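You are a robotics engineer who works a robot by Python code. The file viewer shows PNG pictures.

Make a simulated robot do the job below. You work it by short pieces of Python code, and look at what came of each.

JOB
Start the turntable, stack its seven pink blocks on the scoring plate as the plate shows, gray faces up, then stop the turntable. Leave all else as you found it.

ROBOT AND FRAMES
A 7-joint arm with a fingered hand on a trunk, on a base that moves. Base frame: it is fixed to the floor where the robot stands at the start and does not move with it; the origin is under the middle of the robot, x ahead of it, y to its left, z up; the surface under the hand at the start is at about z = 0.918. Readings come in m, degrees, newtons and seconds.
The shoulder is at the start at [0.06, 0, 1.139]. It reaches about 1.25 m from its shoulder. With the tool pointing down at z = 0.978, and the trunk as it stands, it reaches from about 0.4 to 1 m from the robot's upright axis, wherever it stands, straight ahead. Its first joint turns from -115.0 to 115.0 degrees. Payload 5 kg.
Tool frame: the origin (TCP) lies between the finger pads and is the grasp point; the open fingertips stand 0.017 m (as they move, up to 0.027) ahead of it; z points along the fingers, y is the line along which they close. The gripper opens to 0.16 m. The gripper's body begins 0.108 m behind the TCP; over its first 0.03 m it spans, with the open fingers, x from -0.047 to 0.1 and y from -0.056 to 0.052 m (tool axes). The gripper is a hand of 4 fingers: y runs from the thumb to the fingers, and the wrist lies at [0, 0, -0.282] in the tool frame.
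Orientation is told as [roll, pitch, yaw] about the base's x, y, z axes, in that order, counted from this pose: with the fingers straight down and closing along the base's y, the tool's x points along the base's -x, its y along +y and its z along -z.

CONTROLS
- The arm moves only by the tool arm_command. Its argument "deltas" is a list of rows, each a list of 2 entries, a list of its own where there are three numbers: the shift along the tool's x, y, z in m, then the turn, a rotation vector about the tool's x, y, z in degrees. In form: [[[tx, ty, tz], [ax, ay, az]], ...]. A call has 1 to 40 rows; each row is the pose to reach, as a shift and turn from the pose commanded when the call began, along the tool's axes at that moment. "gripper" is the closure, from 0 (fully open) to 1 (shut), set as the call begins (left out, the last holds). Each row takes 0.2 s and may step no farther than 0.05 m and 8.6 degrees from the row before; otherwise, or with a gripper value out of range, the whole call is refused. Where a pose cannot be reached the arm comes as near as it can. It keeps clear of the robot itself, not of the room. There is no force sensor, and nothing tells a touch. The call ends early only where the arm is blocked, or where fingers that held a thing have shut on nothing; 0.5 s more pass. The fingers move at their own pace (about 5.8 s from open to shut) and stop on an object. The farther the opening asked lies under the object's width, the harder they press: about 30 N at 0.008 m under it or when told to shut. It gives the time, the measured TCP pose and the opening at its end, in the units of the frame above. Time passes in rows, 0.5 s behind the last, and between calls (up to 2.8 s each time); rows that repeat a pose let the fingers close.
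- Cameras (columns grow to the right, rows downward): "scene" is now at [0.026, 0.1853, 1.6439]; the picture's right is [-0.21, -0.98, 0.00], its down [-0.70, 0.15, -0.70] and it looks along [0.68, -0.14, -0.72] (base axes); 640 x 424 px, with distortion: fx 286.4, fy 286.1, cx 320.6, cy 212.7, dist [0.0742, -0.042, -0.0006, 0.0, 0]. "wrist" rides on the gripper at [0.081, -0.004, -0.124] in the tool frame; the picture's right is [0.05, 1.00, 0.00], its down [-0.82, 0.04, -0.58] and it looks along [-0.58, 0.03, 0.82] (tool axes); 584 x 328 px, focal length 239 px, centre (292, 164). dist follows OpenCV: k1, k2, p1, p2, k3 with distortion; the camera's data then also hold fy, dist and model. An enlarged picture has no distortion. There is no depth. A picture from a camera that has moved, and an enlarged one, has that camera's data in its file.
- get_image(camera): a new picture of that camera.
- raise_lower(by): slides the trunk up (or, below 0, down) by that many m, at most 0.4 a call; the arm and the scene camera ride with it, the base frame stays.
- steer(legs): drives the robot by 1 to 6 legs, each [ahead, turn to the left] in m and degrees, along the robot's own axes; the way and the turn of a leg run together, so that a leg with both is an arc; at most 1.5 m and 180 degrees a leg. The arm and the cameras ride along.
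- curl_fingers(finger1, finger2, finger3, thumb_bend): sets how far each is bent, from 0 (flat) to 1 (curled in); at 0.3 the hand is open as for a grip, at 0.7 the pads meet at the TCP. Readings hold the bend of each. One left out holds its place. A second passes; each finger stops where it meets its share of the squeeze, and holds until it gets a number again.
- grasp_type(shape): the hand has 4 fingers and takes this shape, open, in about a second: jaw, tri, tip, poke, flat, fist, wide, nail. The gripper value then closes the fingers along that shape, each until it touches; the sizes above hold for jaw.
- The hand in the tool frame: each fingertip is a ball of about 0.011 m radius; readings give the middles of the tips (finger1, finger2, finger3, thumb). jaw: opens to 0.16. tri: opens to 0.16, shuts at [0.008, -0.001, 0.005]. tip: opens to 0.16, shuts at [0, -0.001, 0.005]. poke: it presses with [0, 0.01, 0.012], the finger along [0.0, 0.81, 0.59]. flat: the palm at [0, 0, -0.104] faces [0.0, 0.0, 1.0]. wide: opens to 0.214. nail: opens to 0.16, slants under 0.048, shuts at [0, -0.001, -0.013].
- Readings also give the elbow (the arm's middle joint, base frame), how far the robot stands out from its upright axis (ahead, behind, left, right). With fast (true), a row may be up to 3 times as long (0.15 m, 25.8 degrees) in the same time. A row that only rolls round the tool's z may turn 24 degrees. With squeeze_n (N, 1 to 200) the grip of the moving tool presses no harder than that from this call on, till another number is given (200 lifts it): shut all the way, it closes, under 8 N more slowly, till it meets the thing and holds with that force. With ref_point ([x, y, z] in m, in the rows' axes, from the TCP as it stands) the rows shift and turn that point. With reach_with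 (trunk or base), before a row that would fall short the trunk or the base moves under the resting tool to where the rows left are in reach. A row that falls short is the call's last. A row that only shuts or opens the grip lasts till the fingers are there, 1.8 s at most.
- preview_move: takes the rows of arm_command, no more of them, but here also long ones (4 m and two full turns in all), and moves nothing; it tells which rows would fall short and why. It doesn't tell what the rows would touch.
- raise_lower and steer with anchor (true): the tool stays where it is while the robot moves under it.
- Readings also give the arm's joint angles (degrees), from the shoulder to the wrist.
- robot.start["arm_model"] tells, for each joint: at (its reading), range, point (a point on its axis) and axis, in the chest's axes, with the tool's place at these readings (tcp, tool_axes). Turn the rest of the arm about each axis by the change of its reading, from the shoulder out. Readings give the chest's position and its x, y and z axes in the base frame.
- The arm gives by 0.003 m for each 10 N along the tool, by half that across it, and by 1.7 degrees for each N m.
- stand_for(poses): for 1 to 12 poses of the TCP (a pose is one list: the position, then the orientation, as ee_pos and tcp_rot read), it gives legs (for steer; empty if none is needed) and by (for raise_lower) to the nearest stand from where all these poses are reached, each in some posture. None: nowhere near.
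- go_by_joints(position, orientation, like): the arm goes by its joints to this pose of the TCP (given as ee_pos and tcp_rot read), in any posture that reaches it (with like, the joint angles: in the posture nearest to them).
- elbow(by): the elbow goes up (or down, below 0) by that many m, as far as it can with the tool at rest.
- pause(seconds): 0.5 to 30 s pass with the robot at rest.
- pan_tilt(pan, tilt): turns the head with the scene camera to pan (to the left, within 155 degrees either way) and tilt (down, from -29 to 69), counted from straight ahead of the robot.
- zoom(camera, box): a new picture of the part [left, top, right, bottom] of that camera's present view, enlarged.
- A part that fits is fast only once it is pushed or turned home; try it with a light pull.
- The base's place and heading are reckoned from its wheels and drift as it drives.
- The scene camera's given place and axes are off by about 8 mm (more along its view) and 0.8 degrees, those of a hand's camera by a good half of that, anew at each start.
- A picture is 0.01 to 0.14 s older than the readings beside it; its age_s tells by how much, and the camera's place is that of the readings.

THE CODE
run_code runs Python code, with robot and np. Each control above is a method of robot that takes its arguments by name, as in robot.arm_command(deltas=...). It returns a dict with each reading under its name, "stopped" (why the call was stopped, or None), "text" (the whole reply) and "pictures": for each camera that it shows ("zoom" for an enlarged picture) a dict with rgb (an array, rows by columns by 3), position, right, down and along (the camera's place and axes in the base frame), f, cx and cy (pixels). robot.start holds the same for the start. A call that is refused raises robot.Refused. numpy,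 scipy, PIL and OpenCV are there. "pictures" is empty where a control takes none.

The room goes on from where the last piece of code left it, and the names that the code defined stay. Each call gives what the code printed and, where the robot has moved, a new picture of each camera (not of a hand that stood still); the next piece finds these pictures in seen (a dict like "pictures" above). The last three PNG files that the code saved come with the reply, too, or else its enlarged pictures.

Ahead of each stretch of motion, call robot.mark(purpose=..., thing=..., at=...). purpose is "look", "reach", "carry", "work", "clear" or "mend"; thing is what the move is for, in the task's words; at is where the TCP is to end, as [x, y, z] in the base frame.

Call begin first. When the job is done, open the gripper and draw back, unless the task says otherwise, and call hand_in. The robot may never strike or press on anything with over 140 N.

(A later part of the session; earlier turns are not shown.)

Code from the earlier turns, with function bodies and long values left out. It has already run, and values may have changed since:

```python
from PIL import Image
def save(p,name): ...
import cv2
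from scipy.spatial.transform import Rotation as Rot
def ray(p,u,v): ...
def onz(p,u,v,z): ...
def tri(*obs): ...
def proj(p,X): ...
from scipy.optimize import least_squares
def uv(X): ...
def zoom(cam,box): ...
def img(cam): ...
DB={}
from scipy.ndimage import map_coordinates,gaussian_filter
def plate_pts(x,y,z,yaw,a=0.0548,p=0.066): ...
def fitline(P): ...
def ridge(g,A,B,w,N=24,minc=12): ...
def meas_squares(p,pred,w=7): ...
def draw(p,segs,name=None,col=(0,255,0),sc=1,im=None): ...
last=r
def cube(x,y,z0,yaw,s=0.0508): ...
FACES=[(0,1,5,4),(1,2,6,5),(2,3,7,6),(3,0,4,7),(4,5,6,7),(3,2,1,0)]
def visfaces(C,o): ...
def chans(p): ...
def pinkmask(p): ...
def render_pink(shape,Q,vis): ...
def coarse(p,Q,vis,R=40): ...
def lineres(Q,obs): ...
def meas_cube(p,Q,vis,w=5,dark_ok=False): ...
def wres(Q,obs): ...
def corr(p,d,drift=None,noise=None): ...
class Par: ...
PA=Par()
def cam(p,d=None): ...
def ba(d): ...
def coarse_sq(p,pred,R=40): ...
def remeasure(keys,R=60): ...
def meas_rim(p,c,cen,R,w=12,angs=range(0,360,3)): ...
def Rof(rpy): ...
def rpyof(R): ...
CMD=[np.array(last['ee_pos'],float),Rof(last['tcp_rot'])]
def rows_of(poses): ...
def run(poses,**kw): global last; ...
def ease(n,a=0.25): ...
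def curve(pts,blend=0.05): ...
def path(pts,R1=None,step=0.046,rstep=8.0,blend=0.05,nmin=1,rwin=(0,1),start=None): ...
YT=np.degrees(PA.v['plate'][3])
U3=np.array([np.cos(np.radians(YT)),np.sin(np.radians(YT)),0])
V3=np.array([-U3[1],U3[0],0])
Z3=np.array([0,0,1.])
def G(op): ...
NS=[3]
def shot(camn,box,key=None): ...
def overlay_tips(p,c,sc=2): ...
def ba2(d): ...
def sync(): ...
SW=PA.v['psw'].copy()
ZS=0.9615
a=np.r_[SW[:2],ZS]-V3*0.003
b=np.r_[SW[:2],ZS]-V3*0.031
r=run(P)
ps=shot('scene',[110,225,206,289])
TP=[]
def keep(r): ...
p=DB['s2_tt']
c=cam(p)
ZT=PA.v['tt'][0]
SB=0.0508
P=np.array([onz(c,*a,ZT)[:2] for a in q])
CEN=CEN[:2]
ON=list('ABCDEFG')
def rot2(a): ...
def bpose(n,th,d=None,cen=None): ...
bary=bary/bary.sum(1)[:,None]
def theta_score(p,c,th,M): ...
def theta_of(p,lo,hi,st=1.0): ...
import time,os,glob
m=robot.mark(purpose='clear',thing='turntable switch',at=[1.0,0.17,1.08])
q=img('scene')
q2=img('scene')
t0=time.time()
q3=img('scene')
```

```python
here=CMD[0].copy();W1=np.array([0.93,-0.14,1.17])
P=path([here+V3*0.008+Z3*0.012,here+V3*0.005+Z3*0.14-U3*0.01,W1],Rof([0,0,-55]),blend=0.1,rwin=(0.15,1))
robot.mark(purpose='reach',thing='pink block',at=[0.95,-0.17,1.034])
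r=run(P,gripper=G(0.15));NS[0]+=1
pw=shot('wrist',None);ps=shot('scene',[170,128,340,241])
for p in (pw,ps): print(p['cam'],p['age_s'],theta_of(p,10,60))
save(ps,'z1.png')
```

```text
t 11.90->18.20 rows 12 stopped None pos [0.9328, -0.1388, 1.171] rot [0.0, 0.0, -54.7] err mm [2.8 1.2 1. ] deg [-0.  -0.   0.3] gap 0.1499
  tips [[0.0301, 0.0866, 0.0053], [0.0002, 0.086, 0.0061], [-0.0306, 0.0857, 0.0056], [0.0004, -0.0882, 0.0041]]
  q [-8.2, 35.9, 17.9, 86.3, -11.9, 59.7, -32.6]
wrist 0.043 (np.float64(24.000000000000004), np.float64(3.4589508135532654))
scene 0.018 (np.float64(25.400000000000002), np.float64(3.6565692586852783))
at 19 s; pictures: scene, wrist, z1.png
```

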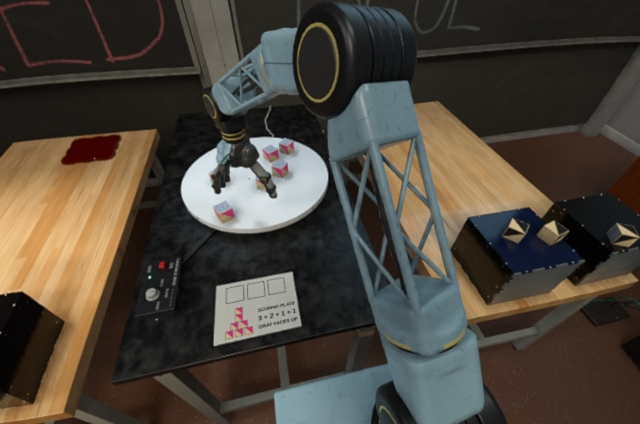

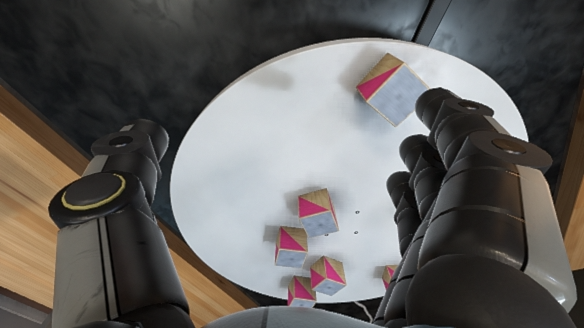

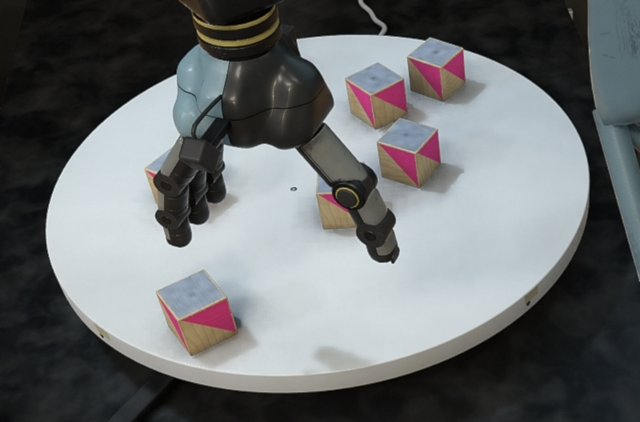

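```python
TH=[(18.2+0.35,24.0),(13.4,7.7)]
def thmodel():
    a=np.array(TH);return np.polyfit(a[:,0],a[:,1],1)
def theta_at(t): return np.radians(np.polyval(thmodel(),t))
def fit_block(p,b0,z0,R=30,free_z=False,dark_ok=False,c=None):
    c=c or cam(p);x=np.r_[b0[:3],z0];C=cube(x[0],x[1],x[3],x[2]);Q=proj(c,C);vis=visfaces(C,c['position']);sh,sc=coarse(p,Q,vis,R) if R else (0,1)
    for it,w in enumerate((6,4,3)):
        o=meas_cube(p,Q+(sh if it==0 else 0),vis,w,dark_ok)
        if len(o)<3: return None,o,9
        F=lambda a:wres(proj(c,cube(a[0],a[1],a[3] if free_z else z0,a[2])),o)
        r=least_squares(F,x if free_z else x[:3],loss='soft_l1',x_scale=[.001,.001,.02,.001][:4 if free_z else 3]);x[:len(r.x)]=r.x
        C=cube(x[0],x[1],x[3],x[2]);Q=proj(c,C);vis=visfaces(C,c['position'])
    return x,o,np.sqrt(np.mean(r.fun**2))
EDG=[(0,1),(1,2),(2,3),(3,0),(4,5),(5,6),(6,7),(7,4),(0,4),(1,5),(2,6),(3,7)]
def near90(a,ref): return a+90*np.round((ref-a)/90)
ZTOP=ZT+SB
b=bpose('A',theta_at(23.5));yaw=near90(np.degrees(b[2]),-80);print(b,yaw)
P=path([np.r_[b[:2],ZTOP+0.045]],Rof([0,0,yaw]),nmin=4)
r=run(P,gripper=G(0.088));NS[0]+=1
pw=shot('wrist',None);t1=time.time()
th0=theta_at(r['t']+0.35);x,o,e=fit_block(pw,bpose('A',th0),ZT);print('pred',np.degrees(th0),bpose('A',th0),'fit',x,len(o),e,time.time()-t1)
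def th_from(n,x,ref):
    a=np.arctan2(*(x[:2]-CEN)[::-1])-np.arctan2(*(PA.v[n][:2]-CEN)[::-1]);return ref+(a-ref+np.pi)%(2*np.pi)-np.pi
th=th_from('A',x,th0);print(np.degrees(th),bpose('A',th),fit_block(pw,x,ZT,0,True)[0])
draw(pw,[a[2] for a in o],'z1.png',sc=2);
```

```text
[ 0.9876 -0.1121  0.2543] -75.43086509967527
t 18.20->23.80 rows 4 stopped None pos [0.9927, -0.1139, 1.0934] rot [-0.2, 0.2, -75.2] err mm [ 5.1 -1.8  0.8] deg [0.14 0.24 0.23] gap 0.0973
  tips [[0.0302, 0.0578, 0.0074], [0.0005, 0.0555, 0.0054], [-0.0299, 0.0557, 0.0067], [0.0, -0.0626, 0.004]]
  q [-15.3, 45.7, 12.0, 77.8, -10.0, 57.8, -12.0]
pred 41.72427184466027 [ 0.9813 -0.1189  0.2902] fit [ 0.977  -0.1215  0.2985  0.9968] 6 0.6415768712307933 0.08608293533325195
42.773704185848004 [ 0.9782 -0.1225  0.3085] [ 0.9769 -0.1223  0.2987  0.9946]
at 24 s; pictures: scene, wrist, z1.png
```

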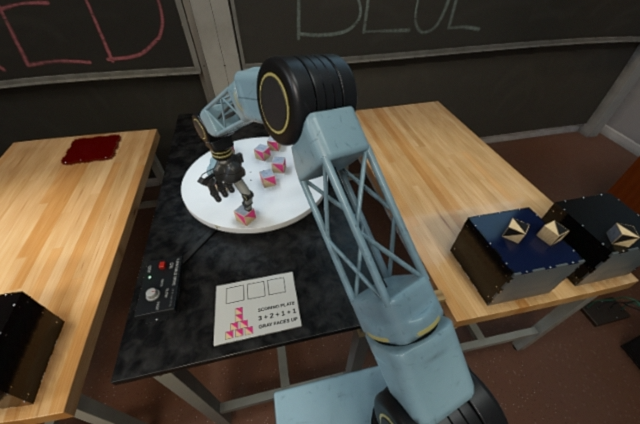

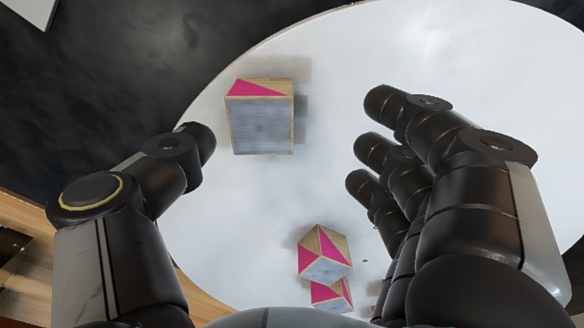

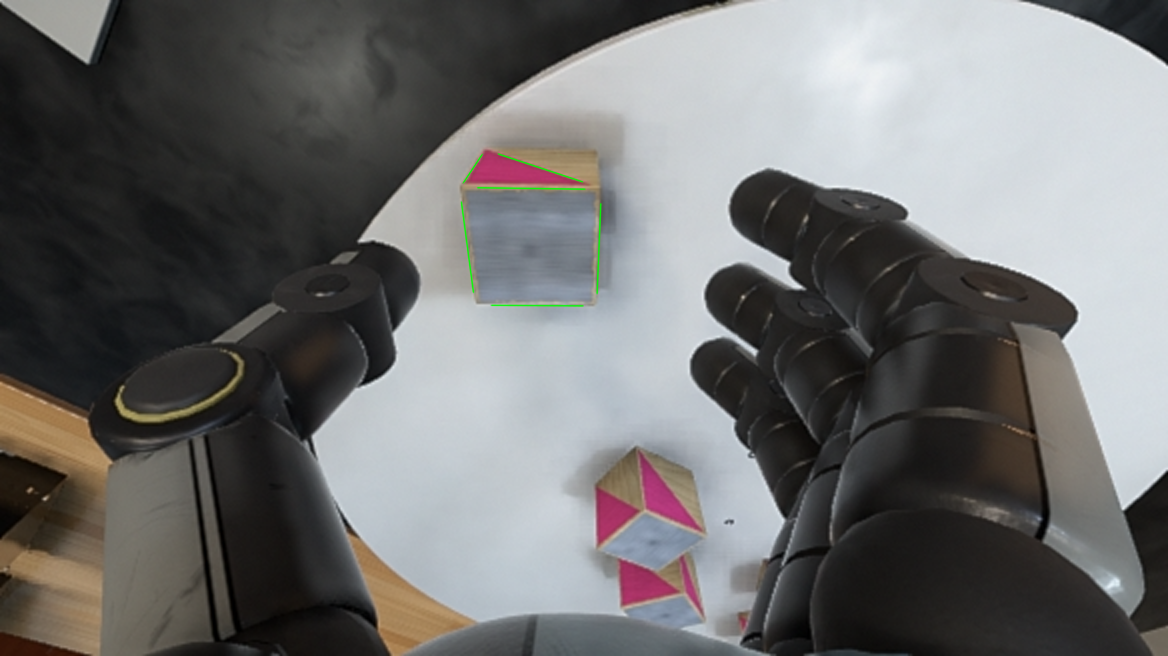

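```python
TH.append((23.8+0.35,42.77))
prs=[(DB['w0'],robot.start),(DB['w3_sw'],None),(DB['w2_b'],dict(ee_pos=[0.7216,-0.3136,1.2102],tcp_rot=[0.1,0,-26.3])),(DB['w1_sq'],dict(ee_pos=[0.6393,0.0065,1.2104],tcp_rot=[0,0,0])),(pw,None),(dict(seen['wrist'],ee=pw['ee']),None)]
MT=[];MR=[]
for p,r_ in prs:
    o,R=p['ee'] if r_ is None else (np.array(r_['ee_pos']),Rof(r_['tcp_rot']))
    MT.append(R.T@(p['position']-o));MR.append(R.T@np.c_[p['right'],p['down'],p['along']]);print(MT[-1])
MT=np.mean(MT[:4],0);MR=Rot.from_matrix(np.array(MR[:4])).mean().as_matrix()
def ee_of(p):
    R=Rot.from_matrix(np.c_[p['right'],p['down'],p['along']]).as_matrix()@MR.T;return p['position']-R@MT,R
def syncp(p): CMD[0],CMD[1]=ee_of(p)
ZG=ZTOP-0.014;ZH=ZTOP+0.034;LAG=0.27;DLY=0.45
def moved(x,dth): return np.r_[CEN+rot2(dth)@(x[:2]-CEN),x[2]+dth]
PICKS=[]
def grasp(n,hold=16,lift=0.075,wait=True):
    om=np.radians(thmodel()[0]);tp=last['t']+0.35;th0=theta_at(tp)
    for it in range(10):
        p=shot('wrist',None);t1=time.time()
        x,o,e=fit_block(p,bpose(n,th0),ZT)
        if x is None: print('no fit');return p
        th=th_from(n,x,th0);dev=x[:3]-bpose(n,th);syncp(p)
        ahead=(th_from(n,CMD[0],th)-th)/om
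        print('theta pred %.2f meas %.2f dev %s edges %d rms %.2f ahead %.2f s'%(np.degrees(th0),np.degrees(th),dev,len(o),e,ahead))
        if it==0: PICKS.append(dict(n=n,t=tp,th=th,x=x,p=p,o=o))
        if np.linalg.norm(dev[:2])>0.007 or abs(dev[2])>0.09 or len(o)<4 or e>1.6: print('doubtful');return p
        if ahead<1.2 or not wait:break
        th0=th+om*0.5
    d0=DLY+p['age_s']+time.time()-t1;yaw0=rpyof(CMD[1])[2];P=[];p0=CMD[0].copy()
    off=p0[:2]-moved(x,om*(d0+LAG))[:2];yoff=yaw0-near90(np.degrees(x[2]+om*(d0+LAG)),yaw0)
    if np.linalg.norm(off)>0.03 or abs(yoff)>10: print('too far',off,yoff);return p
    zs=[0.15,0.55,0.9]+[1]*(hold-3);ls=ease(5)*lift
    for k in range(1,hold+6):
        b=moved(x,om*(d0+LAG+0.2*min(k,hold+2)));f=[0.35,0.05][k-1] if k<3 else 0
        z=p0[2]+(ZG-p0[2])*zs[k-1] if k<=hold else ZG+ls[k-hold-1]
        P.append((np.r_[b[:2]+off*f,z],Rof([0,0,near90(np.degrees(b[2]),yaw0+5)+yoff*f])))
    r=run(P,gripper=G(0.038),squeeze_n=16);NS[0]+=1
    print('call began at',r['t']-0.5-0.2*len(P),'expected',tp+(th-PICKS[-1]['th'])/om+d0,'off',off,yoff)
    return p
sync()
b=bpose('A',theta_at(29.9));yaw=near90(np.degrees(b[2]),-70);print(b,yaw)
robot.mark(purpose='reach',thing='pink block',at=np.r_[bpose('A',theta_at(32))[:2],ZG].tolist())
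r=run(path([np.r_[b[:2],ZH]],Rof([0,0,yaw]),nmin=4),gripper=G(0.102));NS[0]+=1
p=grasp('A');save(p,'z1.png')
```

```text
[ 0.0819 -0.0041 -0.1235]
[ 0.0819 -0.0039 -0.128 ]
[ 0.0809 -0.0032 -0.1246]
[ 0.0835 -0.0038 -0.1245]
[ 0.0829 -0.0044 -0.124 ]
[ 0.0828 -0.0045 -0.1241]
[ 0.9348 -0.1945  0.6332] -53.72191806210124
t 23.80->26.20 rows 4 stopped None pos [0.9331, -0.1958, 1.0819] rot [0.3, 0.0, -53.6] err mm [-1.7 -1.3  0.3] deg [ 0.18 -0.24  0.12] gap 0.0984
  tips [[0.0307, 0.0612, 0.0077], [0.0007, 0.0607, 0.006], [-0.0303, 0.0607, 0.0073], [0.0005, -0.0633, 0.004]]
  q [-4.6, 41.8, 16.9, 88.2, -14.0, 51.9, -36.8]
theta pred 50.44 meas 50.48 dev [-0.0007  0.0004 -0.0013] edges 6 rms 1.67 ahead 3.45 s
doubtful
at 27 s; pictures: scene, wrist, z1.png
```

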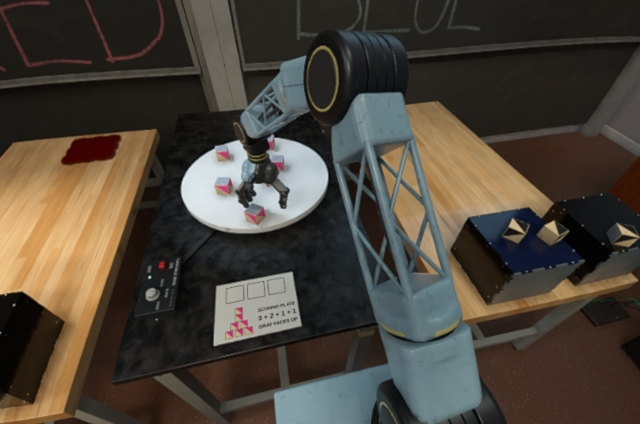

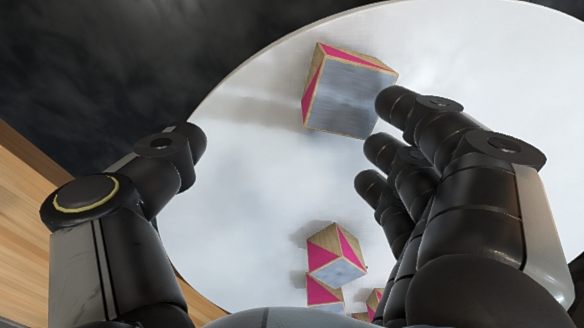

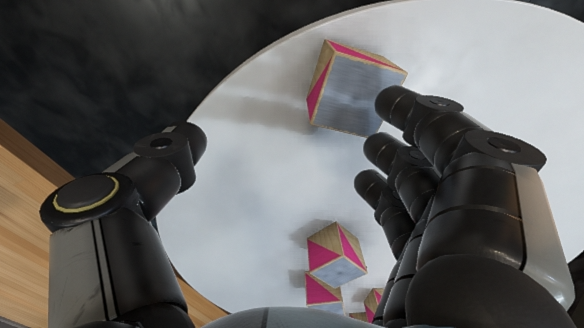

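```python
TH.append((26.2+0.35,50.48))
def grasp(n,hold=16,lift=0.075,timed=True):
    om=np.radians(thmodel()[0]);tp=last['t']+0.35;th0=theta_at(tp)
    for it in range(14):
        p=shot('wrist',None);t1=time.time()
        if it==0 and not timed: th0=np.radians(theta_of(p,np.degrees(th0),np.degrees(th0)+22)[0])
        x,o,e=fit_block(p,bpose(n,th0),ZT)
        if x is None:
            print('no fit');th0+=om*0.5;continue
        th=th_from(n,x,th0);dev=x[:3]-bpose(n,th);syncp(p)
        ahead=(th_from(n,CMD[0],th)-th)/om
        print('theta pred %.2f meas %.2f dev %s edges %d rms %.2f ahead %.2f s'%(np.degrees(th0),np.degrees(th),dev,len(o),e,ahead))
        good=not(np.linalg.norm(dev[:2])>0.006 or abs(dev[2])>0.08 or len(o)<4 or e>2.5)
        if it==0 and timed and good: PICKS.append(dict(n=n,t=tp,th=th,x=x,p=p,o=o))
        if ahead<1.3 and good:break
        if ahead<-1: print('passed');return p
        th0=(th if good else th0)+om*0.5
    else: return p
    d0=DLY+p['age_s']+time.time()-t1;yaw0=rpyof(CMD[1])[2];P=[];p0=CMD[0].copy()
    off=p0[:2]-moved(x,om*(d0+LAG))[:2];yoff=yaw0-near90(np.degrees(x[2]+om*(d0+LAG)),yaw0)
    if np.linalg.norm(off)>0.03 or abs(yoff)>10: print('too far',off,yoff);return p
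    zs=[0.15,0.55,0.9]+[1]*(hold-3);ls=ease(5)*lift
    for k in range(1,hold+6):
        b=moved(x,om*(d0+LAG+0.2*min(k,hold+2)));f=[0.35,0.05][k-1] if k<3 else 0
        z=p0[2]+(ZG-p0[2])*zs[k-1] if k<=hold else ZG+ls[k-hold-1]
        P.append((np.r_[b[:2]+off*f,z],Rof([0,0,near90(np.degrees(b[2]),yaw0+5)+yoff*f])))
    r=run(P,gripper=G(0.038),squeeze_n=16);NS[0]+=1
    m=thmodel();print('call began at',r['t']-0.5-0.2*len(P),'expected',(np.degrees(th)-m[1])/m[0]+d0,'off',off,yoff)
    return p
p=grasp('A',timed=False);save(p,'z1.png')
```

```text
theta pred 61.96 meas 62.44 dev [-0.001   0.0004 -0.0012] edges 8 rms 1.66 ahead -0.22 s
t 26.20->35.20 rows 21 stopped None pos [0.9152, -0.2593, 1.1095] rot [0.2, -0.2, -37.7] err mm [-1.4  4.4  0.9] deg [ 0.04 -0.28  0.32] gap 0.0456
  tips [[0.03, 0.027, 0.0048], [0.0001, 0.0305, 0.0062], [-0.0301, 0.0294, 0.006], [0.0, -0.0378, 0.0037]]
  q [3.5, 40.1, 21.2, 88.3, -16.6, 54.5, -55.8]
call began at 30.500000000000004 expected 30.852196802719448 off [0.0064 0.0154] -3.9473954922784102
at 35 s; pictures: scene, wrist, z1.png
```

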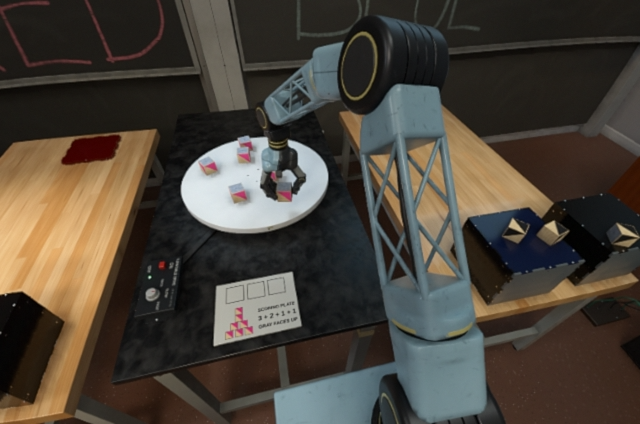

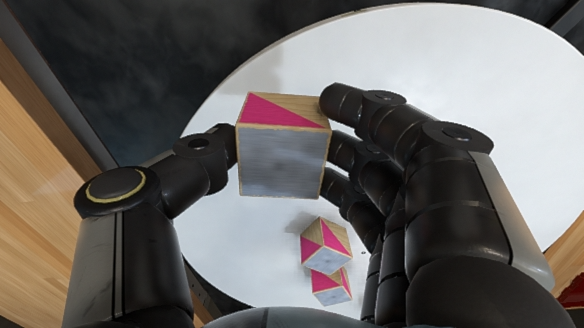

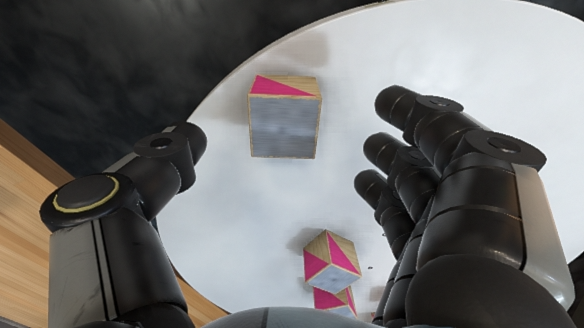

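```python
def sq_center(k,d=None):
    pl=(d or PA.v)['plate'];return np.array([pl[0]-np.sin(pl[3])*pl[5]*k,pl[1]+np.cos(pl[3])*pl[5]*k,pl[2]])
YP=YT-90
tg=sq_center(-1)+Z3*(SB-0.014)+U3*0.003
P=path([np.r_[tg[:2]+U3[:2]*0.02,1.11],tg+Z3*0.03],Rof([0,0,YP]),blend=0.09)
print(robot.preview_move(deltas=rows_of(P))['text'][:100])
robot.mark(purpose='carry',thing='pink block',at=tg.tolist())
r=run(P);NS[0]+=1
ps2=shot('scene',[170,128,340,241]);ps2['t']=r['t']+0.35
pz=shot('wrist',[130,30,450,210],'wA');ps=shot('scene',[215,245,311,309],'sA')
save(pz,'z1.png');save(ps,'z2.png');save(ps2,'z3.png')
```

```text
every row is in reach
fingertips at the last pose, as now bent (base frame): [[0.755, -0.064, 0.985]
t 35.20->42.30 rows 13 stopped None pos [0.7183, -0.0783, 0.9892] rot [0.2, 0.0, -116.4] err mm [0.3 2.8 0.4] deg [-0.09 -0.18  0.22] gap 0.0456
  tips [[0.03, 0.027, 0.0048], [0.0001, 0.0305, 0.0062], [-0.0301, 0.0294, 0.006], [0.0, -0.0378, 0.0037]]
  q [-22.4, 30.7, 2.5, 125.6, -3.5, 23.5, 27.8]
at 44 s; pictures: scene, wrist, z1.png, z2.png, z3.png
```

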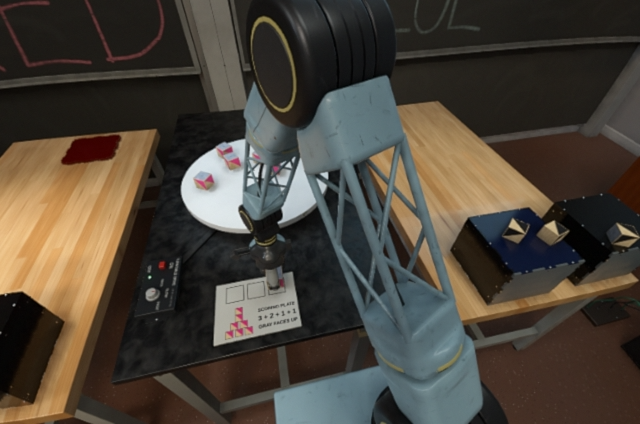

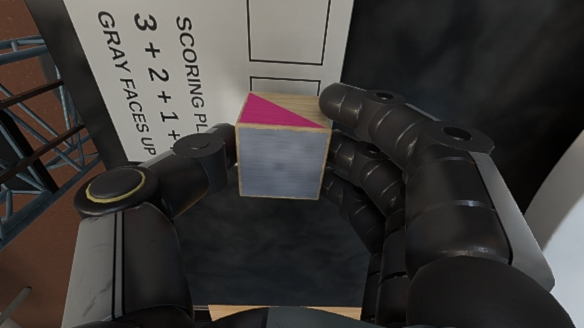

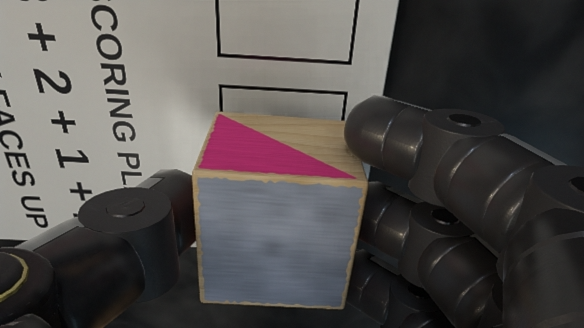

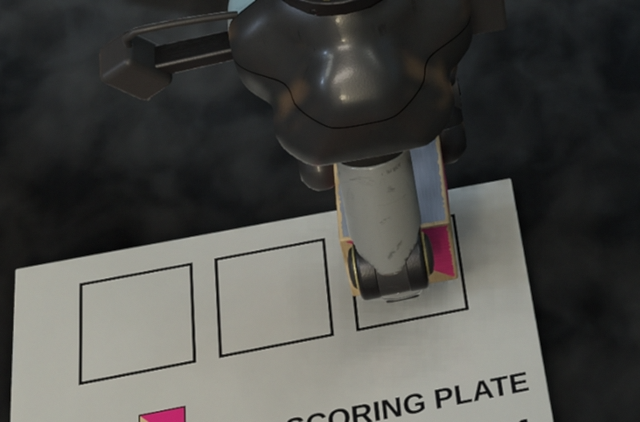

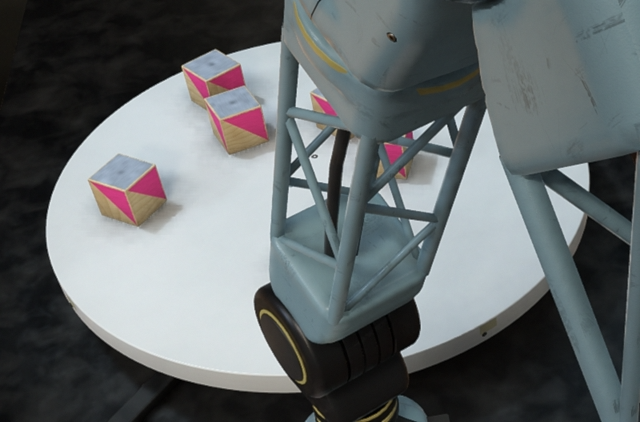

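```python
def cube6(a,s=None):
    s=s or SB;C=cube(0,0,-s/2,a[3],s);return C@Rot.from_rotvec([a[4],a[5],0]).as_matrix().T+a[:3]
def meas_near(p,Q,vis,w=8,hide=()):
    ch=chans(p)
    if 'warm' not in ch:
        a=gaussian_filter(p['rgb'].astype(np.float32),(0.6,0.6,0));ch['warm']=a[...,0]-np.minimum(a[...,1],a[...,2])
    H,W=ch['pink'].shape;obs=[];cen=Q.mean(0);E={}
    for f,v in zip(FACES,vis):
        for k in range(4): E.setdefault(tuple(sorted((f[k],f[(k+1)%4]))),[]).append(v)
    jobs=[]
    for (i,j),v in E.items():
        if max(v)>0 and min(v)<=0 and min(np.abs(v))>0.015: jobs.append((i,j,'sil',cen))
        elif min(v)>0.15 and i>=4: jobs.append((i,j,'ridge',cen))
    for f,v in zip(FACES[:4],vis):
        if v>0.2: jobs.append((f[1],f[3],'diag',Q[f[2]]))
    ss=np.arange(-w,w+.01,0.25);size=max(np.linalg.norm(Q[i]-Q[j]) for i,j in E)
    for i,j,kind,ins in jobs:
        A,B=Q[i],Q[j];d=B-A
        if np.linalg.norm(d)<12:continue
        n=np.array([-d[1],d[0]])/np.linalg.norm(d)
        if (ins-A)@n>0:n=-n
        pts=[]
        for t in np.linspace(.06,.94,24):
            P=A+d*t+ss[:,None]*n
            if P.min()<3 or P[:,0].max()>W-4 or P[:,1].max()>H-4:continue
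            if any(cv2.pointPolygonTest(h,tuple((A+d*t).tolist()),True)>-4 for h in hide):continue
            f=lambda c,o:map_coordinates(ch[c],[P[:,1]+o*n[1],P[:,0]+o*n[0]],order=1)
            if kind=='sil': sc=np.abs(f('lum',.75)-f('lum',-.75))*(f('warm',-2)-f('warm',3)>9)*(f('warm',4.5)<26)*(f('warm',-2)>14);th=5
            elif kind=='diag': sc=(f('pink',-1)-f('pink',1))*(f('yel',4)>0.04);th=0.05
            else:
                o=max(2,size*0.04);sc=(f('yel',0)-np.maximum(f('yel',-o),-.02)/2-np.maximum(f('yel',o),-.02)/2)*(np.maximum(f('pink',-1.5*o),f('pink',1.5*o))>.17);th=0.02
            k=sc.argmax()
            if sc[k]>th and 0<k<len(ss)-1:
                sl=slice(max(0,k-5),k+6);wv=np.clip(sc[sl]-0.6*sc[k],0,None);pts.append((P[sl]*wv[:,None]).sum(0)/wv.sum())
        if len(pts)>=6:
            l,P=fitline(pts)
            if len(P)>=6 and abs(l[:2]@n)>0.99:
                e=P[[0,-1]];e=e-np.outer(e@l[:2]+l[2],l[:2]);obs.append((i,j,e,kind))
    return obs
def fit6(pics,a0,sig=(.005,.005,.005,.05,.05,.05),R=25,cams=None,hides=None,ws=(9,5,3)):
    a=np.array(a0,float);cams=cams or [cam(p) for p in pics];hides=hides or [()]*len(pics)
    for it,w in enumerate(ws):
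        O=[]
        for p,c,h in zip(pics,cams,hides):
            C=cube6(a);Q=proj(c,C);vis=visfaces(C,c['position']);sh=coarse(p,Q,vis,R)[0] if it==0 and R and p['cam']=='wrist' else 0
            O.append(meas_near(p,Q+sh,vis,w,h))
        F=lambda x:np.concatenate([wres(proj(c,cube6(x)),o) for c,o in zip(cams,O) if o]+[(x-a0)/np.array(sig)])
        r=least_squares(F,a,loss='soft_l1',x_scale=[.001]*3+[.02]*3);a=r.x
    return a,O,np.sqrt(np.mean(r.fun**2))
def show6(p,a,O=None,sc=2,c=None,im=None):
    Q=proj(c or cam(p),cube6(a));im=draw(p,[(Q[i],Q[j]) for i,j in EDG],col=(0,255,255),sc=sc,im=im)
    return draw(p,[o[2] for o in (O or [])]+[o[2] for o in p.get('sq',[])],sc=sc,im=im)
ON.remove('A')
for k in PA.pr:
    if k[:2]=='nw': PA.pr[k]=(np.zeros(6),np.array([.001]*3+[.002]*3))
for p in (pz,ps):
    pred=proj(cam(p),plate_pts(*PA.v['plate']));sh=coarse_sq(p,pred,16);p['sq']=meas_squares(p,pred+sh,6);print(sh,len(p['sq']))
print(PA.solve(ba2))
for k in ('wrist','scene','plate','tt','n'+pz['stop'],'n'+ps['stop']):print(k,PA.v[k],PA.sd[k])
a0=np.r_[np.array(last['ee_pos'])-Z3*(SB/2-0.014)-U3*0.003,np.radians(YT),0,0]
a,O,e=fit6([pz,ps],a0);print(a,np.degrees(a[3:]),e,[len(o) for o in O])
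d=a[:3]-sq_center(-1);print('rel u,v,z bottom',d@U3,d@V3,d[2]-SB/2)
print('wrist only',fit6([pz],a0)[0])
Image.fromarray(show6(pz,a,O[0])).save('z1.png');Image.fromarray(show6(ps,a,O[1])).save('z2.png')
print(theta_of(ps2,90,115),np.degrees(theta_at(ps2['t'])))
```

```text
[-6. -2.] 3
[0. 2.] 11
0.8310694363122797
wrist [ 0.0022  0.0006  0.0014 -0.0004  0.0062  0.0023] [0.0009 0.0018 0.0026 0.0015 0.0018 0.0021]
scene [ 0.0028  0.0041 -0.0049  0.0031  0.0147  0.0069] [0.0017 0.0023 0.0028 0.0011 0.0017 0.0017]
plate [ 0.7447 -0.019   0.9222 -0.4654  0.0538  0.0661] [0.0009 0.0009 0.0032 0.0022 0.0001 0.0001]
tt [0.9967 0.0505] [0.0032 0.0001]
nw10 [ 0.0001 -0.0001 -0.0004  0.0001  0.      0.0007] [0.001  0.001  0.0009 0.002  0.002  0.0017]
ns10 [ 0.0001 -0.0001  0.0001 -0.0002 -0.0002 -0.0001] [0.0005 0.0005 0.0004 0.0007 0.0006 0.0007]
[ 0.7145 -0.0785  0.9755 -0.4849  0.0022 -0.0018] [-27.7844   0.125   -0.101 ] 1.1631297709720536 [8, 4]
rel u,v,z bottom -0.00027837635075543006 -0.0006174319648477611 0.027850561449431745
wrist only [ 0.7142 -0.0787  0.9748 -0.4857  0.0118 -0.0012]
(np.float64(104.70000000000002), np.float64(2.870005456272561)) 103.04276159350195
at 44 s; pictures: z1.png, z2.png
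```

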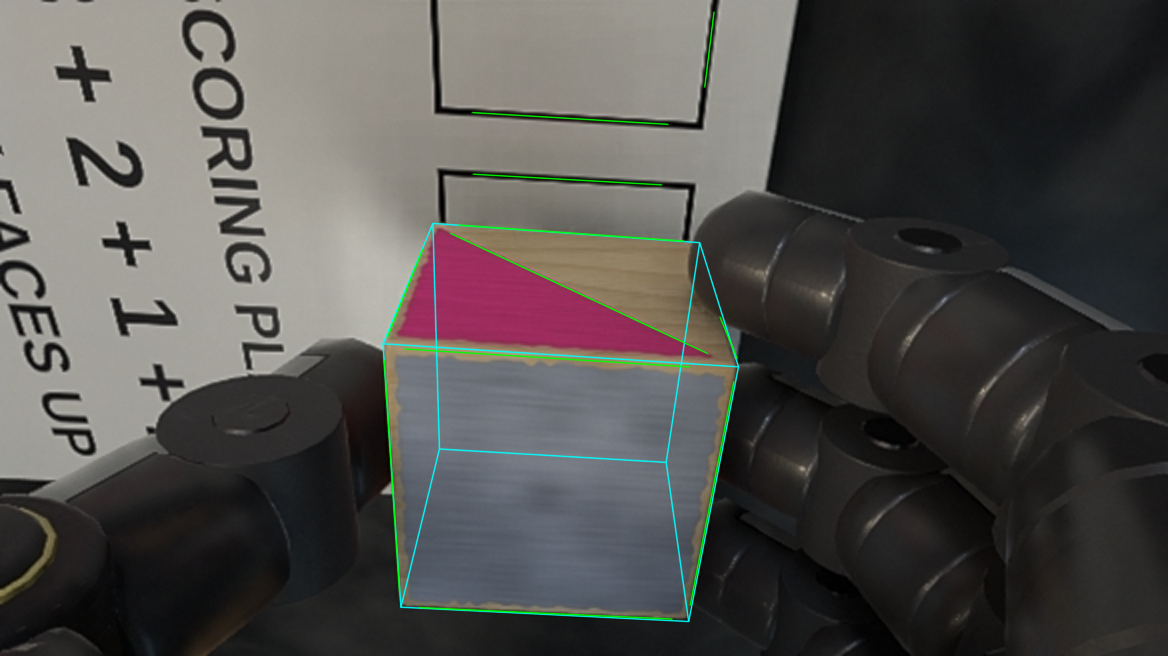

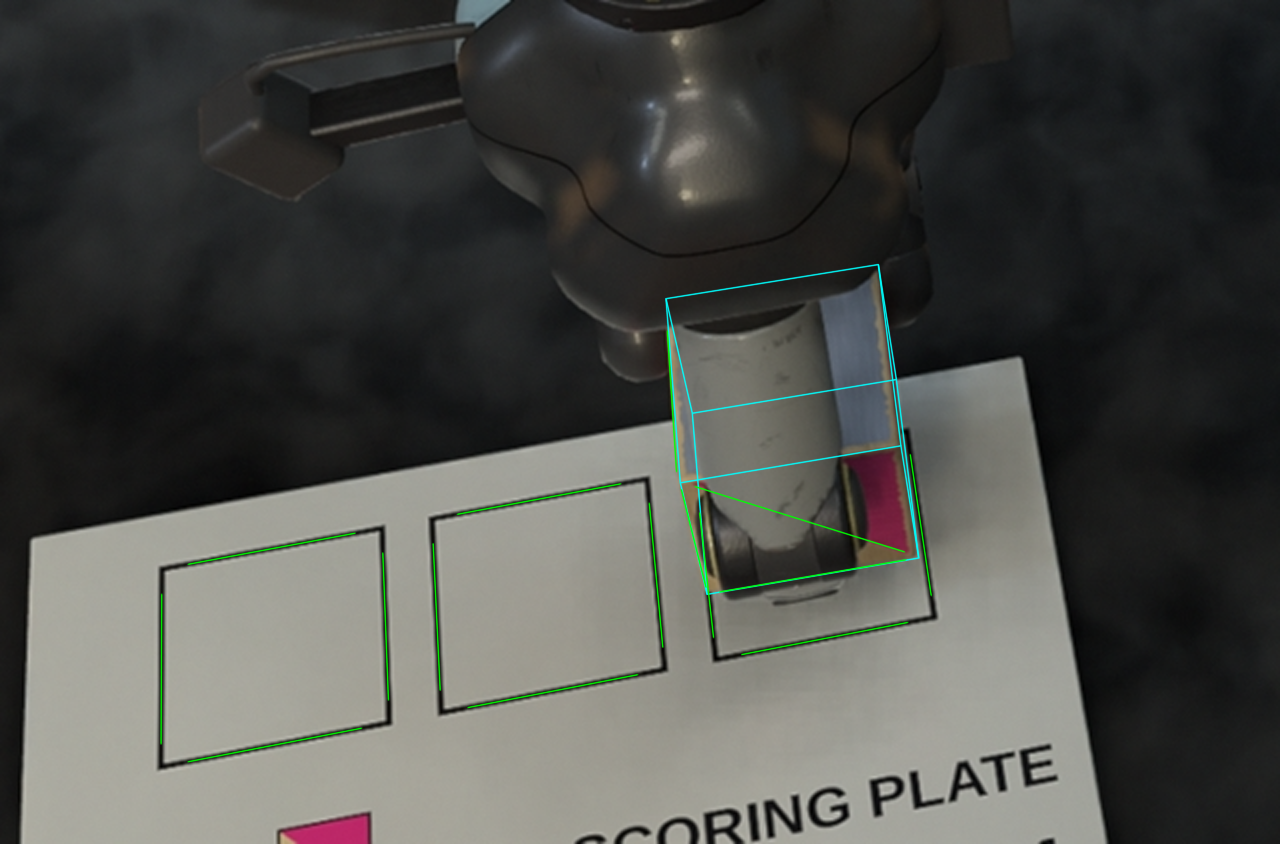

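```python
TH=[t for t in TH if t[0]>14]+[(ps2['t'],104.7)];print(thmodel())
DLY=0.38
def lower(a,target,yaw=None,press=0.0008,level=True):
    # a: measured cube pose; target: where its bottom centre is to stand
    yaw=PA.v['plate'][3] if yaw is None else yaw
    dR=Rot.from_rotvec([0,0,yaw-a[3]]).as_matrix()@Rot.from_rotvec([-a[4],-a[5],0] if level else [0,0,0]).as_matrix()
    end=target+Z3*(SB/2-press)+dR@(CMD[0]-a[:3]);rv=Rot.from_matrix(dR).as_rotvec();p0=CMD[0].copy();P=[]
    for s,h in zip((.15,.45,.72,.9,1),(.5,.9,1,1,1)):
        P.append((np.r_[p0[:2]+(end-p0)[:2]*h,p0[2]+(end-p0)[2]*s],Rot.from_rotvec(rv*h).as_matrix()@CMD[1]))
    robot.mark(purpose='carry',thing='pink block',at=end.tolist())
    r=run(P);NS[0]+=1;return r
def true_ee(p):
    q=corr(p,np.zeros(6),None,PA.v.get('n'+p['stop']));return ee_of(q)
def release(op=0.102,up=0.05):
    p0=CMD[0].copy();R=CMD[1].copy()
    robot.mark(purpose='clear',thing='pink block',at=(p0+Z3*up).tolist())
    P=[(p0,R)]*3+[(p0+Z3*up*s,R) for s in (.06,.3,.7,1)]
    r=run(P,gripper=G(op));NS[0]+=1;return r
def plan_approach(n,yawref,zc=1.12):
    t=last['t']+4
    for it in range(3):
        b=bpose(n,theta_at(t));yaw=near90(np.degrees(b[2]),yawref);e=np.r_[b[:2],ZH];p0=CMD[0];d=(e-p0)*[1,1,0];d/=np.linalg.norm(d)
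        P=path([np.r_[p0[:2],max(zc,p0[2]+0.01)]+d*0.07,np.r_[e[:2],zc]-d*0.04,e],Rof([0,0,yaw]),blend=0.08)
        t=last['t']+0.4+PICT+0.2*len(P)+0.5+0.35+0.7
    return P,t,e,yaw
PICT=0.0
def approach(n,yawref,zc=1.12):
    P,t,e,yaw=plan_approach(n,yawref,zc)
    print('meet',n,'at t',t,e,'yaw',yaw,'angle',np.degrees(np.arctan2(*(e[:2]-CEN)[::-1]))%360,'reach',np.linalg.norm(e[:2]-[0.147,-0.034]))
    assert np.linalg.norm(e[:2]-[0.147,-0.034])<1.0
    robot.mark(purpose='reach',thing='pink block',at=np.r_[bpose(n,theta_at(t+2))[:2],ZG].tolist())
    r=run(P);NS[0]+=1;return r
def grasp(n,dest,hold=13,timed=True,yp=None,hover=0.028):
    om=np.radians(thmodel()[0]);tp=last['t']+0.35;th0=theta_at(tp)
    for it in range(14):
        p=shot('wrist',None);t1=time.time()
        if it==0 and not timed: th0=np.radians(theta_of(p,np.degrees(th0),np.degrees(th0)+22)[0])
        x,o,e=fit_block(p,bpose(n,th0),ZT)
        if x is None:
            print('no fit');th0+=om*0.5
            if it>3: return p,False
            continue
        th=th_from(n,x,th0);dev=x[:3]-bpose(n,th);syncp(p)
        ahead=(th_from(n,CMD[0],th)-th)/om
        print('theta pred %.2f meas %.2f dev %s edges %d rms %.2f ahead %.2f s'%(np.degrees(th0),np.degrees(th),dev,len(o),e,ahead))
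        good=not(np.linalg.norm(dev[:2])>0.006 or abs(dev[2])>0.08 or len(o)<4 or e>2.5)
        if it==0 and timed and good: PICKS.append(dict(n=n,t=tp,th=th,x=x,p=p,o=o))
        if ahead<1.5 and good:break
        if ahead<-1: print('passed');return p,False
        th0=(th if good else th0)+om*0.5
    else: return p,False
    d0=DLY+p['age_s'];yaw0=rpyof(CMD[1])[2];P=[];p0=CMD[0].copy()
    off=p0[:2]-moved(x,om*(d0+LAG))[:2];yoff=yaw0-near90(np.degrees(x[2]+om*(d0+LAG)),yaw0)
    if np.linalg.norm(off)>0.03 or abs(yoff)>10: print('too far',off,yoff);return p,False
    zs=[0.15,0.55,0.9]+[1]*(hold-3)
    for k in range(1,hold+2):
        b=moved(x,om*(d0+LAG+0.2*k));f=[0.35,0.05][k-1] if k<3 else 0
        z=p0[2]+(ZG-p0[2])*zs[k-1] if k<=hold else ZG+0.005
        R=Rof([0,0,near90(np.degrees(b[2]),yaw0+5)+yoff*f]);P.append((np.r_[b[:2]+off*f,z]+R[:,1]*0.002,R))
    Rp=Rof([0,0,YP if yp is None else yp]);tg=dest+Z3*(SB-0.013)+Rp[:,1]*0.003;h=tg+Z3*hover;q=P[-1][0];zc=max(1.14,h[2]+0.03)
    P+=path([np.r_[q[:2],zc],np.r_[h[:2]+U3[:2]*0.01,max(1.10,h[2]+0.03)],h],Rp,blend=0.05,rwin=(0.13,0.95),start=P[-1])
    robot.mark(purpose='carry',thing='pink block',at=tg.tolist())
    r=run(P,gripper=G(0.038),squeeze_n=16);NS[0]+=1
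    m=thmodel();print('call began at',r['t']-0.5-0.2*len(P),'expected',(np.degrees(th)-m[1])/m[0]+d0,'off',off,yoff)
    ON.remove(n);return p,True
def hovershots(n,dest):
    ps2=shot('scene',[170,128,340,241]);ps2['t']=last['t']+0.35
    q=proj(cam(DB['s2']),[sq_center(0)+Z3*(dest[2]-sq_center(0)[2]+0.06)/2])[0]
    return shot('wrist',[110,0,470,202],'w'+n),shot('scene',[q[0]-54,q[1]-36,q[0]+54,q[1]+36],'s'+n),ps2
CMD[0],CMD[1]=true_ee(pz)
r=lower(a,sq_center(-1));assert not r['stopped']
pdown=shot('wrist',[110,0,470,202])
r=release();pup=shot('wrist',[110,0,470,202],'wA_up');PICT=0.4
r=approach('B',-120)
pg,ok=grasp('B',sq_center(0))
if ok: pz,ps,ps2=hovershots('B',sq_center(0));save(pup,'z1.png');save(pz,'z2.png');save(ps,'z3.png')
```

```text
[  3.3497 -38.2204]
t 42.30->45.40 rows 5 stopped None pos [0.7195, -0.0773, 0.961] rot [0.2, -0.1, -115.5] err mm [1.9 0.8 0.4] deg [ 0.12 -0.14 -0.09] gap 0.0456
  tips [[0.03, 0.027, 0.0048], [0.0001, 0.0305, 0.0062], [-0.0301, 0.0294, 0.006], [0.0, -0.0378, 0.0037]]
  q [-22.7, 33.9, 2.3, 125.4, -4.0, 20.6, 27.5]
t 45.40->49.50 rows 7 stopped None pos [0.7181, -0.078, 1.0099] rot [0.2, 0.0, -115.5] err mm [ 0.5  0.1 -0.7] deg [ 0.21 -0.18 -0.09] gap 0.1012
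  tips [[0.0298, 0.0615, 0.0074], [0.0003, 0.061, 0.0069], [-0.0298, 0.0609, 0.0071], [-0.0001, -0.0644, 0.0042]]
  q [-22.0, 28.3, 2.9, 125.5, -3.4, 26.0, 26.8]
meet B at t 54.25 [ 1.0233 -0.3057  1.0816] yaw -128.7975128151415 angle 185.48677468976342 reach 0.9174563992936159
t 49.50->53.10 rows 12 stopped None pos [1.0236, -0.3064, 1.0789] rot [0.0, 0.1, -128.6] err mm [ 0.3 -0.7 -2.7] deg [ 0.08 -0.06  0.2 ] gap 0.1014
  tips [[0.0298, 0.0615, 0.0074], [0.0003, 0.061, 0.0069], [-0.0298, 0.0609, 0.0071], [-0.0001, -0.0644, 0.0042]]
  q [-10.0, 53.6, -0.6, 63.1, 0.6, 63.3, 21.6]
theta pred 140.82 meas 137.28 dev [ 0.0019 -0.      0.0337] edges 7 rms 0.66 ahead 1.74 s
theta pred 138.96 meas 138.86 dev [0.002  0.     0.0315] edges 7 rms 0.75 ahead 1.26 s
t 53.10->60.60 rows 30 stopped None pos [0.7483, -0.0217, 0.9904] rot [-0.3, -0.1, -117.0] err mm [ 0.9 -1.4  2.4] deg [ 0.05  0.31 -0.38] gap 0.0451
  tips [[0.0294, 0.03, 0.006], [0.0001, 0.032, 0.0058], [-0.0295, 0.0294, 0.0057], [0.0002, -0.0384, 0.0039]]
  q [-27.4, 32.7, 3.6, 120.7, -4.0, 27.0, 34.6]
call began at 54.1 expected 53.267006671866056 off [-0.0022 -0.0055] 0.6812487396689733
at 62 s; pictures: scene, wrist, z1.png, z2.png, z3.png
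```

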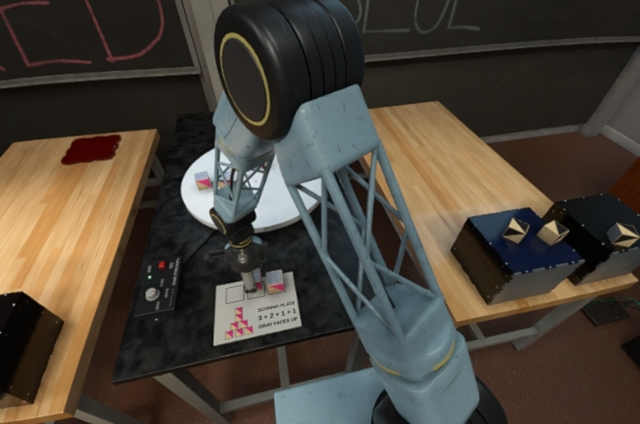

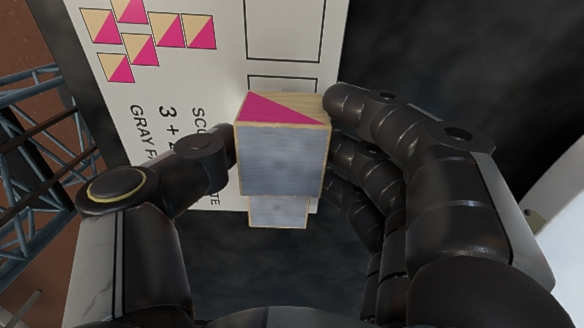

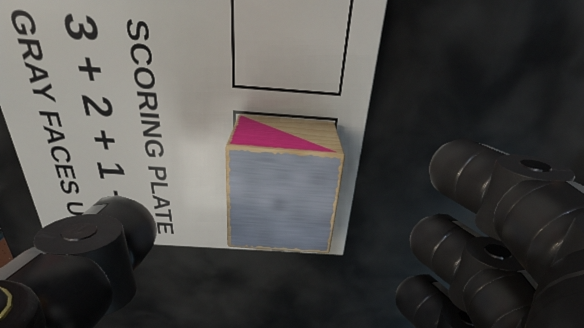

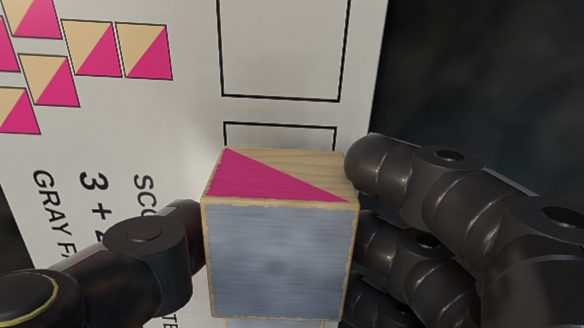

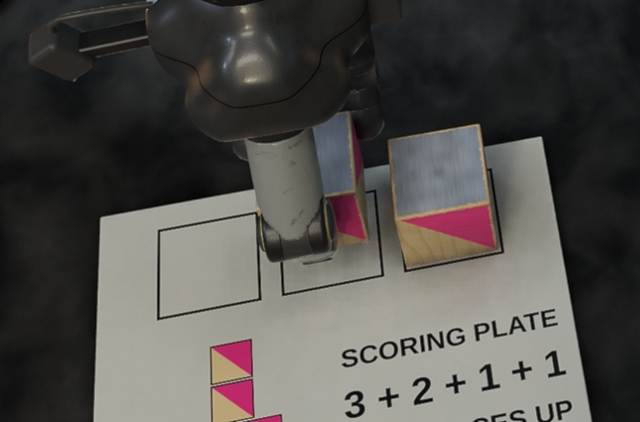

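```python
def ridge(g,A,B,w,N=24,minc=12,o=3):
    d=B-A;n=np.array([-d[1],d[0]])/np.linalg.norm(d);ss=np.arange(-w-3,w+3.01,0.25);out=[]
    for t in np.linspace(.08,.92,N):
        Q=A+d*t+ss[:,None]*n
        if Q.min()<4 or Q[:,0].max()>g.shape[1]-5 or Q[:,1].max()>g.shape[0]-5: continue
        f=lambda o:map_coordinates(g,[Q[:,1]+o*n[1],Q[:,0]+o*n[0]],order=1)
        l,c,r=f(-4),f(0),f(4);sc=np.minimum(l,r)-c;i=sc.argmax()
        if sc[i]<25 or i<12 or i>len(ss)-13 or abs(l[i]-r[i])>25:continue
        wv=np.clip((l[i]+r[i])/2-c[i-12:i+13]-0.3*sc[i],0,None)
        out.append((Q[i-12:i+13]*wv[:,None]).sum(0)/wv.sum())
    return out
def meas_squares(p,pred,w=7):
    g=gaussian_filter(p['rgb'].astype(float).mean(2),0.6);obs=[]
    for k in range(3):
        for e in range(4):
            i,j=4*k+e,4*k+(e+1)%4;P=ridge(g,pred[i],pred[j],w,36)
            if len(P)>=7:
                l,Q=fitline(P);d=pred[j]-pred[i]
                if len(Q)>=7 and abs(l[:2]@d)/np.linalg.norm(d)<0.04:
                    E=Q[[0,-1]];E=E-np.outer(E@l[:2]+l[2],l[:2]);obs.append((i,j,E))
    return obs
def register(p):
    if p['cam']=='wrist': PA.pr['n'+p['stop']]=(np.zeros(6),np.array([.0012]*3+[.002]*3))
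    pred=proj(cam(p),plate_pts(*PA.v['plate']));p['sq']=meas_squares(p,pred,8)
    if p['sq']: e=PA.solve(lambda d:lineres(proj(cam(p,d),plate_pts(*d['plate'])),p['sq'])/0.3,['n'+p['stop']])
    else: e=0
    print(p['stop'],len(p['sq']),'lines rms %.2f'%e,PA.v['n'+p['stop']]*1e3)
for k in ('wA','sA','wA_up','wB','sB'):register(DB[k])
PA.pr['tt']=(np.array([0.995,0.0508]),np.array([.05,.0002]))
print(PA.solve(ba2))
for k in ('wrist','scene','plate','tt','psw'):print(k,PA.v[k],PA.sd[k])
def refresh():
    global ZT,CEN,ZTOP,ZG,ZH
    ZT=PA.v['tt'][0];p=DB['s2_tt'];c=cam(p);q=meas_rim(p,c,CEN,0.305,10);P=np.array([onz(c,*a,ZT)[:2] for a in q])
    x=least_squares(lambda a:np.linalg.norm(P-a[:2],axis=1)-a[2],[1.2,-.3,.3],loss='cauchy',f_scale=.001).x;CEN=x[:2];print('centre',x)
    ZTOP=ZT+SB;ZG=ZTOP-0.014;ZH=ZTOP+0.034
refresh()
for k in PICKS:
    x,o,e=fit_block(k['p'],k['x'],ZT,0);th=th_from(k['n'],x,k['th']);print(k['n'],k['t'],np.degrees(th),x[:3]-bpose(k['n'],th))
def rel(a,dest):
    d=a[:3]-dest;return 'u %.1f v %.1f bottom %.1f mm, yaw %.1f tilt %s'%(d@U3*1e3,d@V3*1e3,(d[2]-SB/2)*1e3,np.degrees(a[3]-PA.v['plate'][3]),np.round(np.degrees(a[4:]),1))
def nominal(dest): return np.r_[dest+Z3*SB/2,PA.v['plate'][3],0,0]
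def held0(p):
    o,R=true_ee(p);return np.r_[o+R@[0,-0.0035,SB/2-0.0125],PA.v['plate'][3],0,0]
aA,OA,e=fit6([pup,ps],nominal(sq_center(-1)),R=0);print('A',rel(aA,sq_center(-1)),e)
a,O,e=fit6([pz,ps],held0(pz));print('B',rel(a,sq_center(0)),e,[len(o) for o in O]);print('B wrist only',rel(fit6([pz],held0(pz))[0],sq_center(0)))
Image.fromarray(show6(pz,a,O[0])).save('z1.png');Image.fromarray(show6(ps,a,O[1],im=show6(ps,aA,OA[1]))).save('z2.png')
t_=np.degrees(theta_at(ps2['t']));print(ps2['t'],theta_of(ps2,t_-8,t_+8),t_)
```

```text
w10 6 lines rms 0.37 [ 0.102  -0.3918 -1.3148  0.0252 -0.0256  1.3127]
s10 11 lines rms 0.36 [ 0.0852 -0.0665  0.0933 -0.183  -0.2208 -0.036 ]
w12 4 lines rms 0.35 [-0.2877 -0.5783 -1.1021 -0.2383  0.1523  0.2891]
w14 4 lines rms 0.52 [-0.4883 -1.2741 -1.6459 -0.6063  0.159  -0.075 ]
s14 8 lines rms 0.27 [ 0.0522 -0.0526  0.0319 -0.1562 -0.1436 -0.0079]
0.8050864897821157
wrist [ 0.0025  0.0008  0.0017 -0.0006  0.0066  0.0021] [0.0007 0.0018 0.0025 0.0015 0.0018 0.0021]
scene [ 0.0026  0.0036 -0.0054  0.0031  0.0145  0.0069] [0.0016 0.0023 0.0027 0.001  0.0017 0.0017]
plate [ 0.7452 -0.0187  0.9225 -0.4653  0.0538  0.0661] [0.0007 0.0007 0.0031 0.0022 0.0001 0.0001]
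tt [0.997  0.0505] [0.0031 0.0001]
psw [1.0151 0.1959 0.9557] [0.0012 0.0009 0.0032]
centre [ 1.1765 -0.2888  0.3051]
A 26.55 50.6092634065202 [ 0.0003 -0.0002 -0.0018]
B 53.45 139.00776532190434 [0.0009 0.     0.0037]
A u 0.1 v 0.4 bottom -0.1 mm, yaw -0.4 tilt [0.6 0.4] 1.2817933496176444
B u 2.4 v 0.6 bottom 31.3 mm, yaw 0.3 tilt [0.3 0.2] 1.7408686919139287 [7, 5]
B wrist only u 2.2 v -0.1 bottom 29.8 mm, yaw -0.1 tilt [0.7 0.4]
60.95 (np.float64(163.54389647729852), np.float64(0.9904270578245227)) 165.9438964772985
at 62 s; pictures: z1.png, z2.png
```

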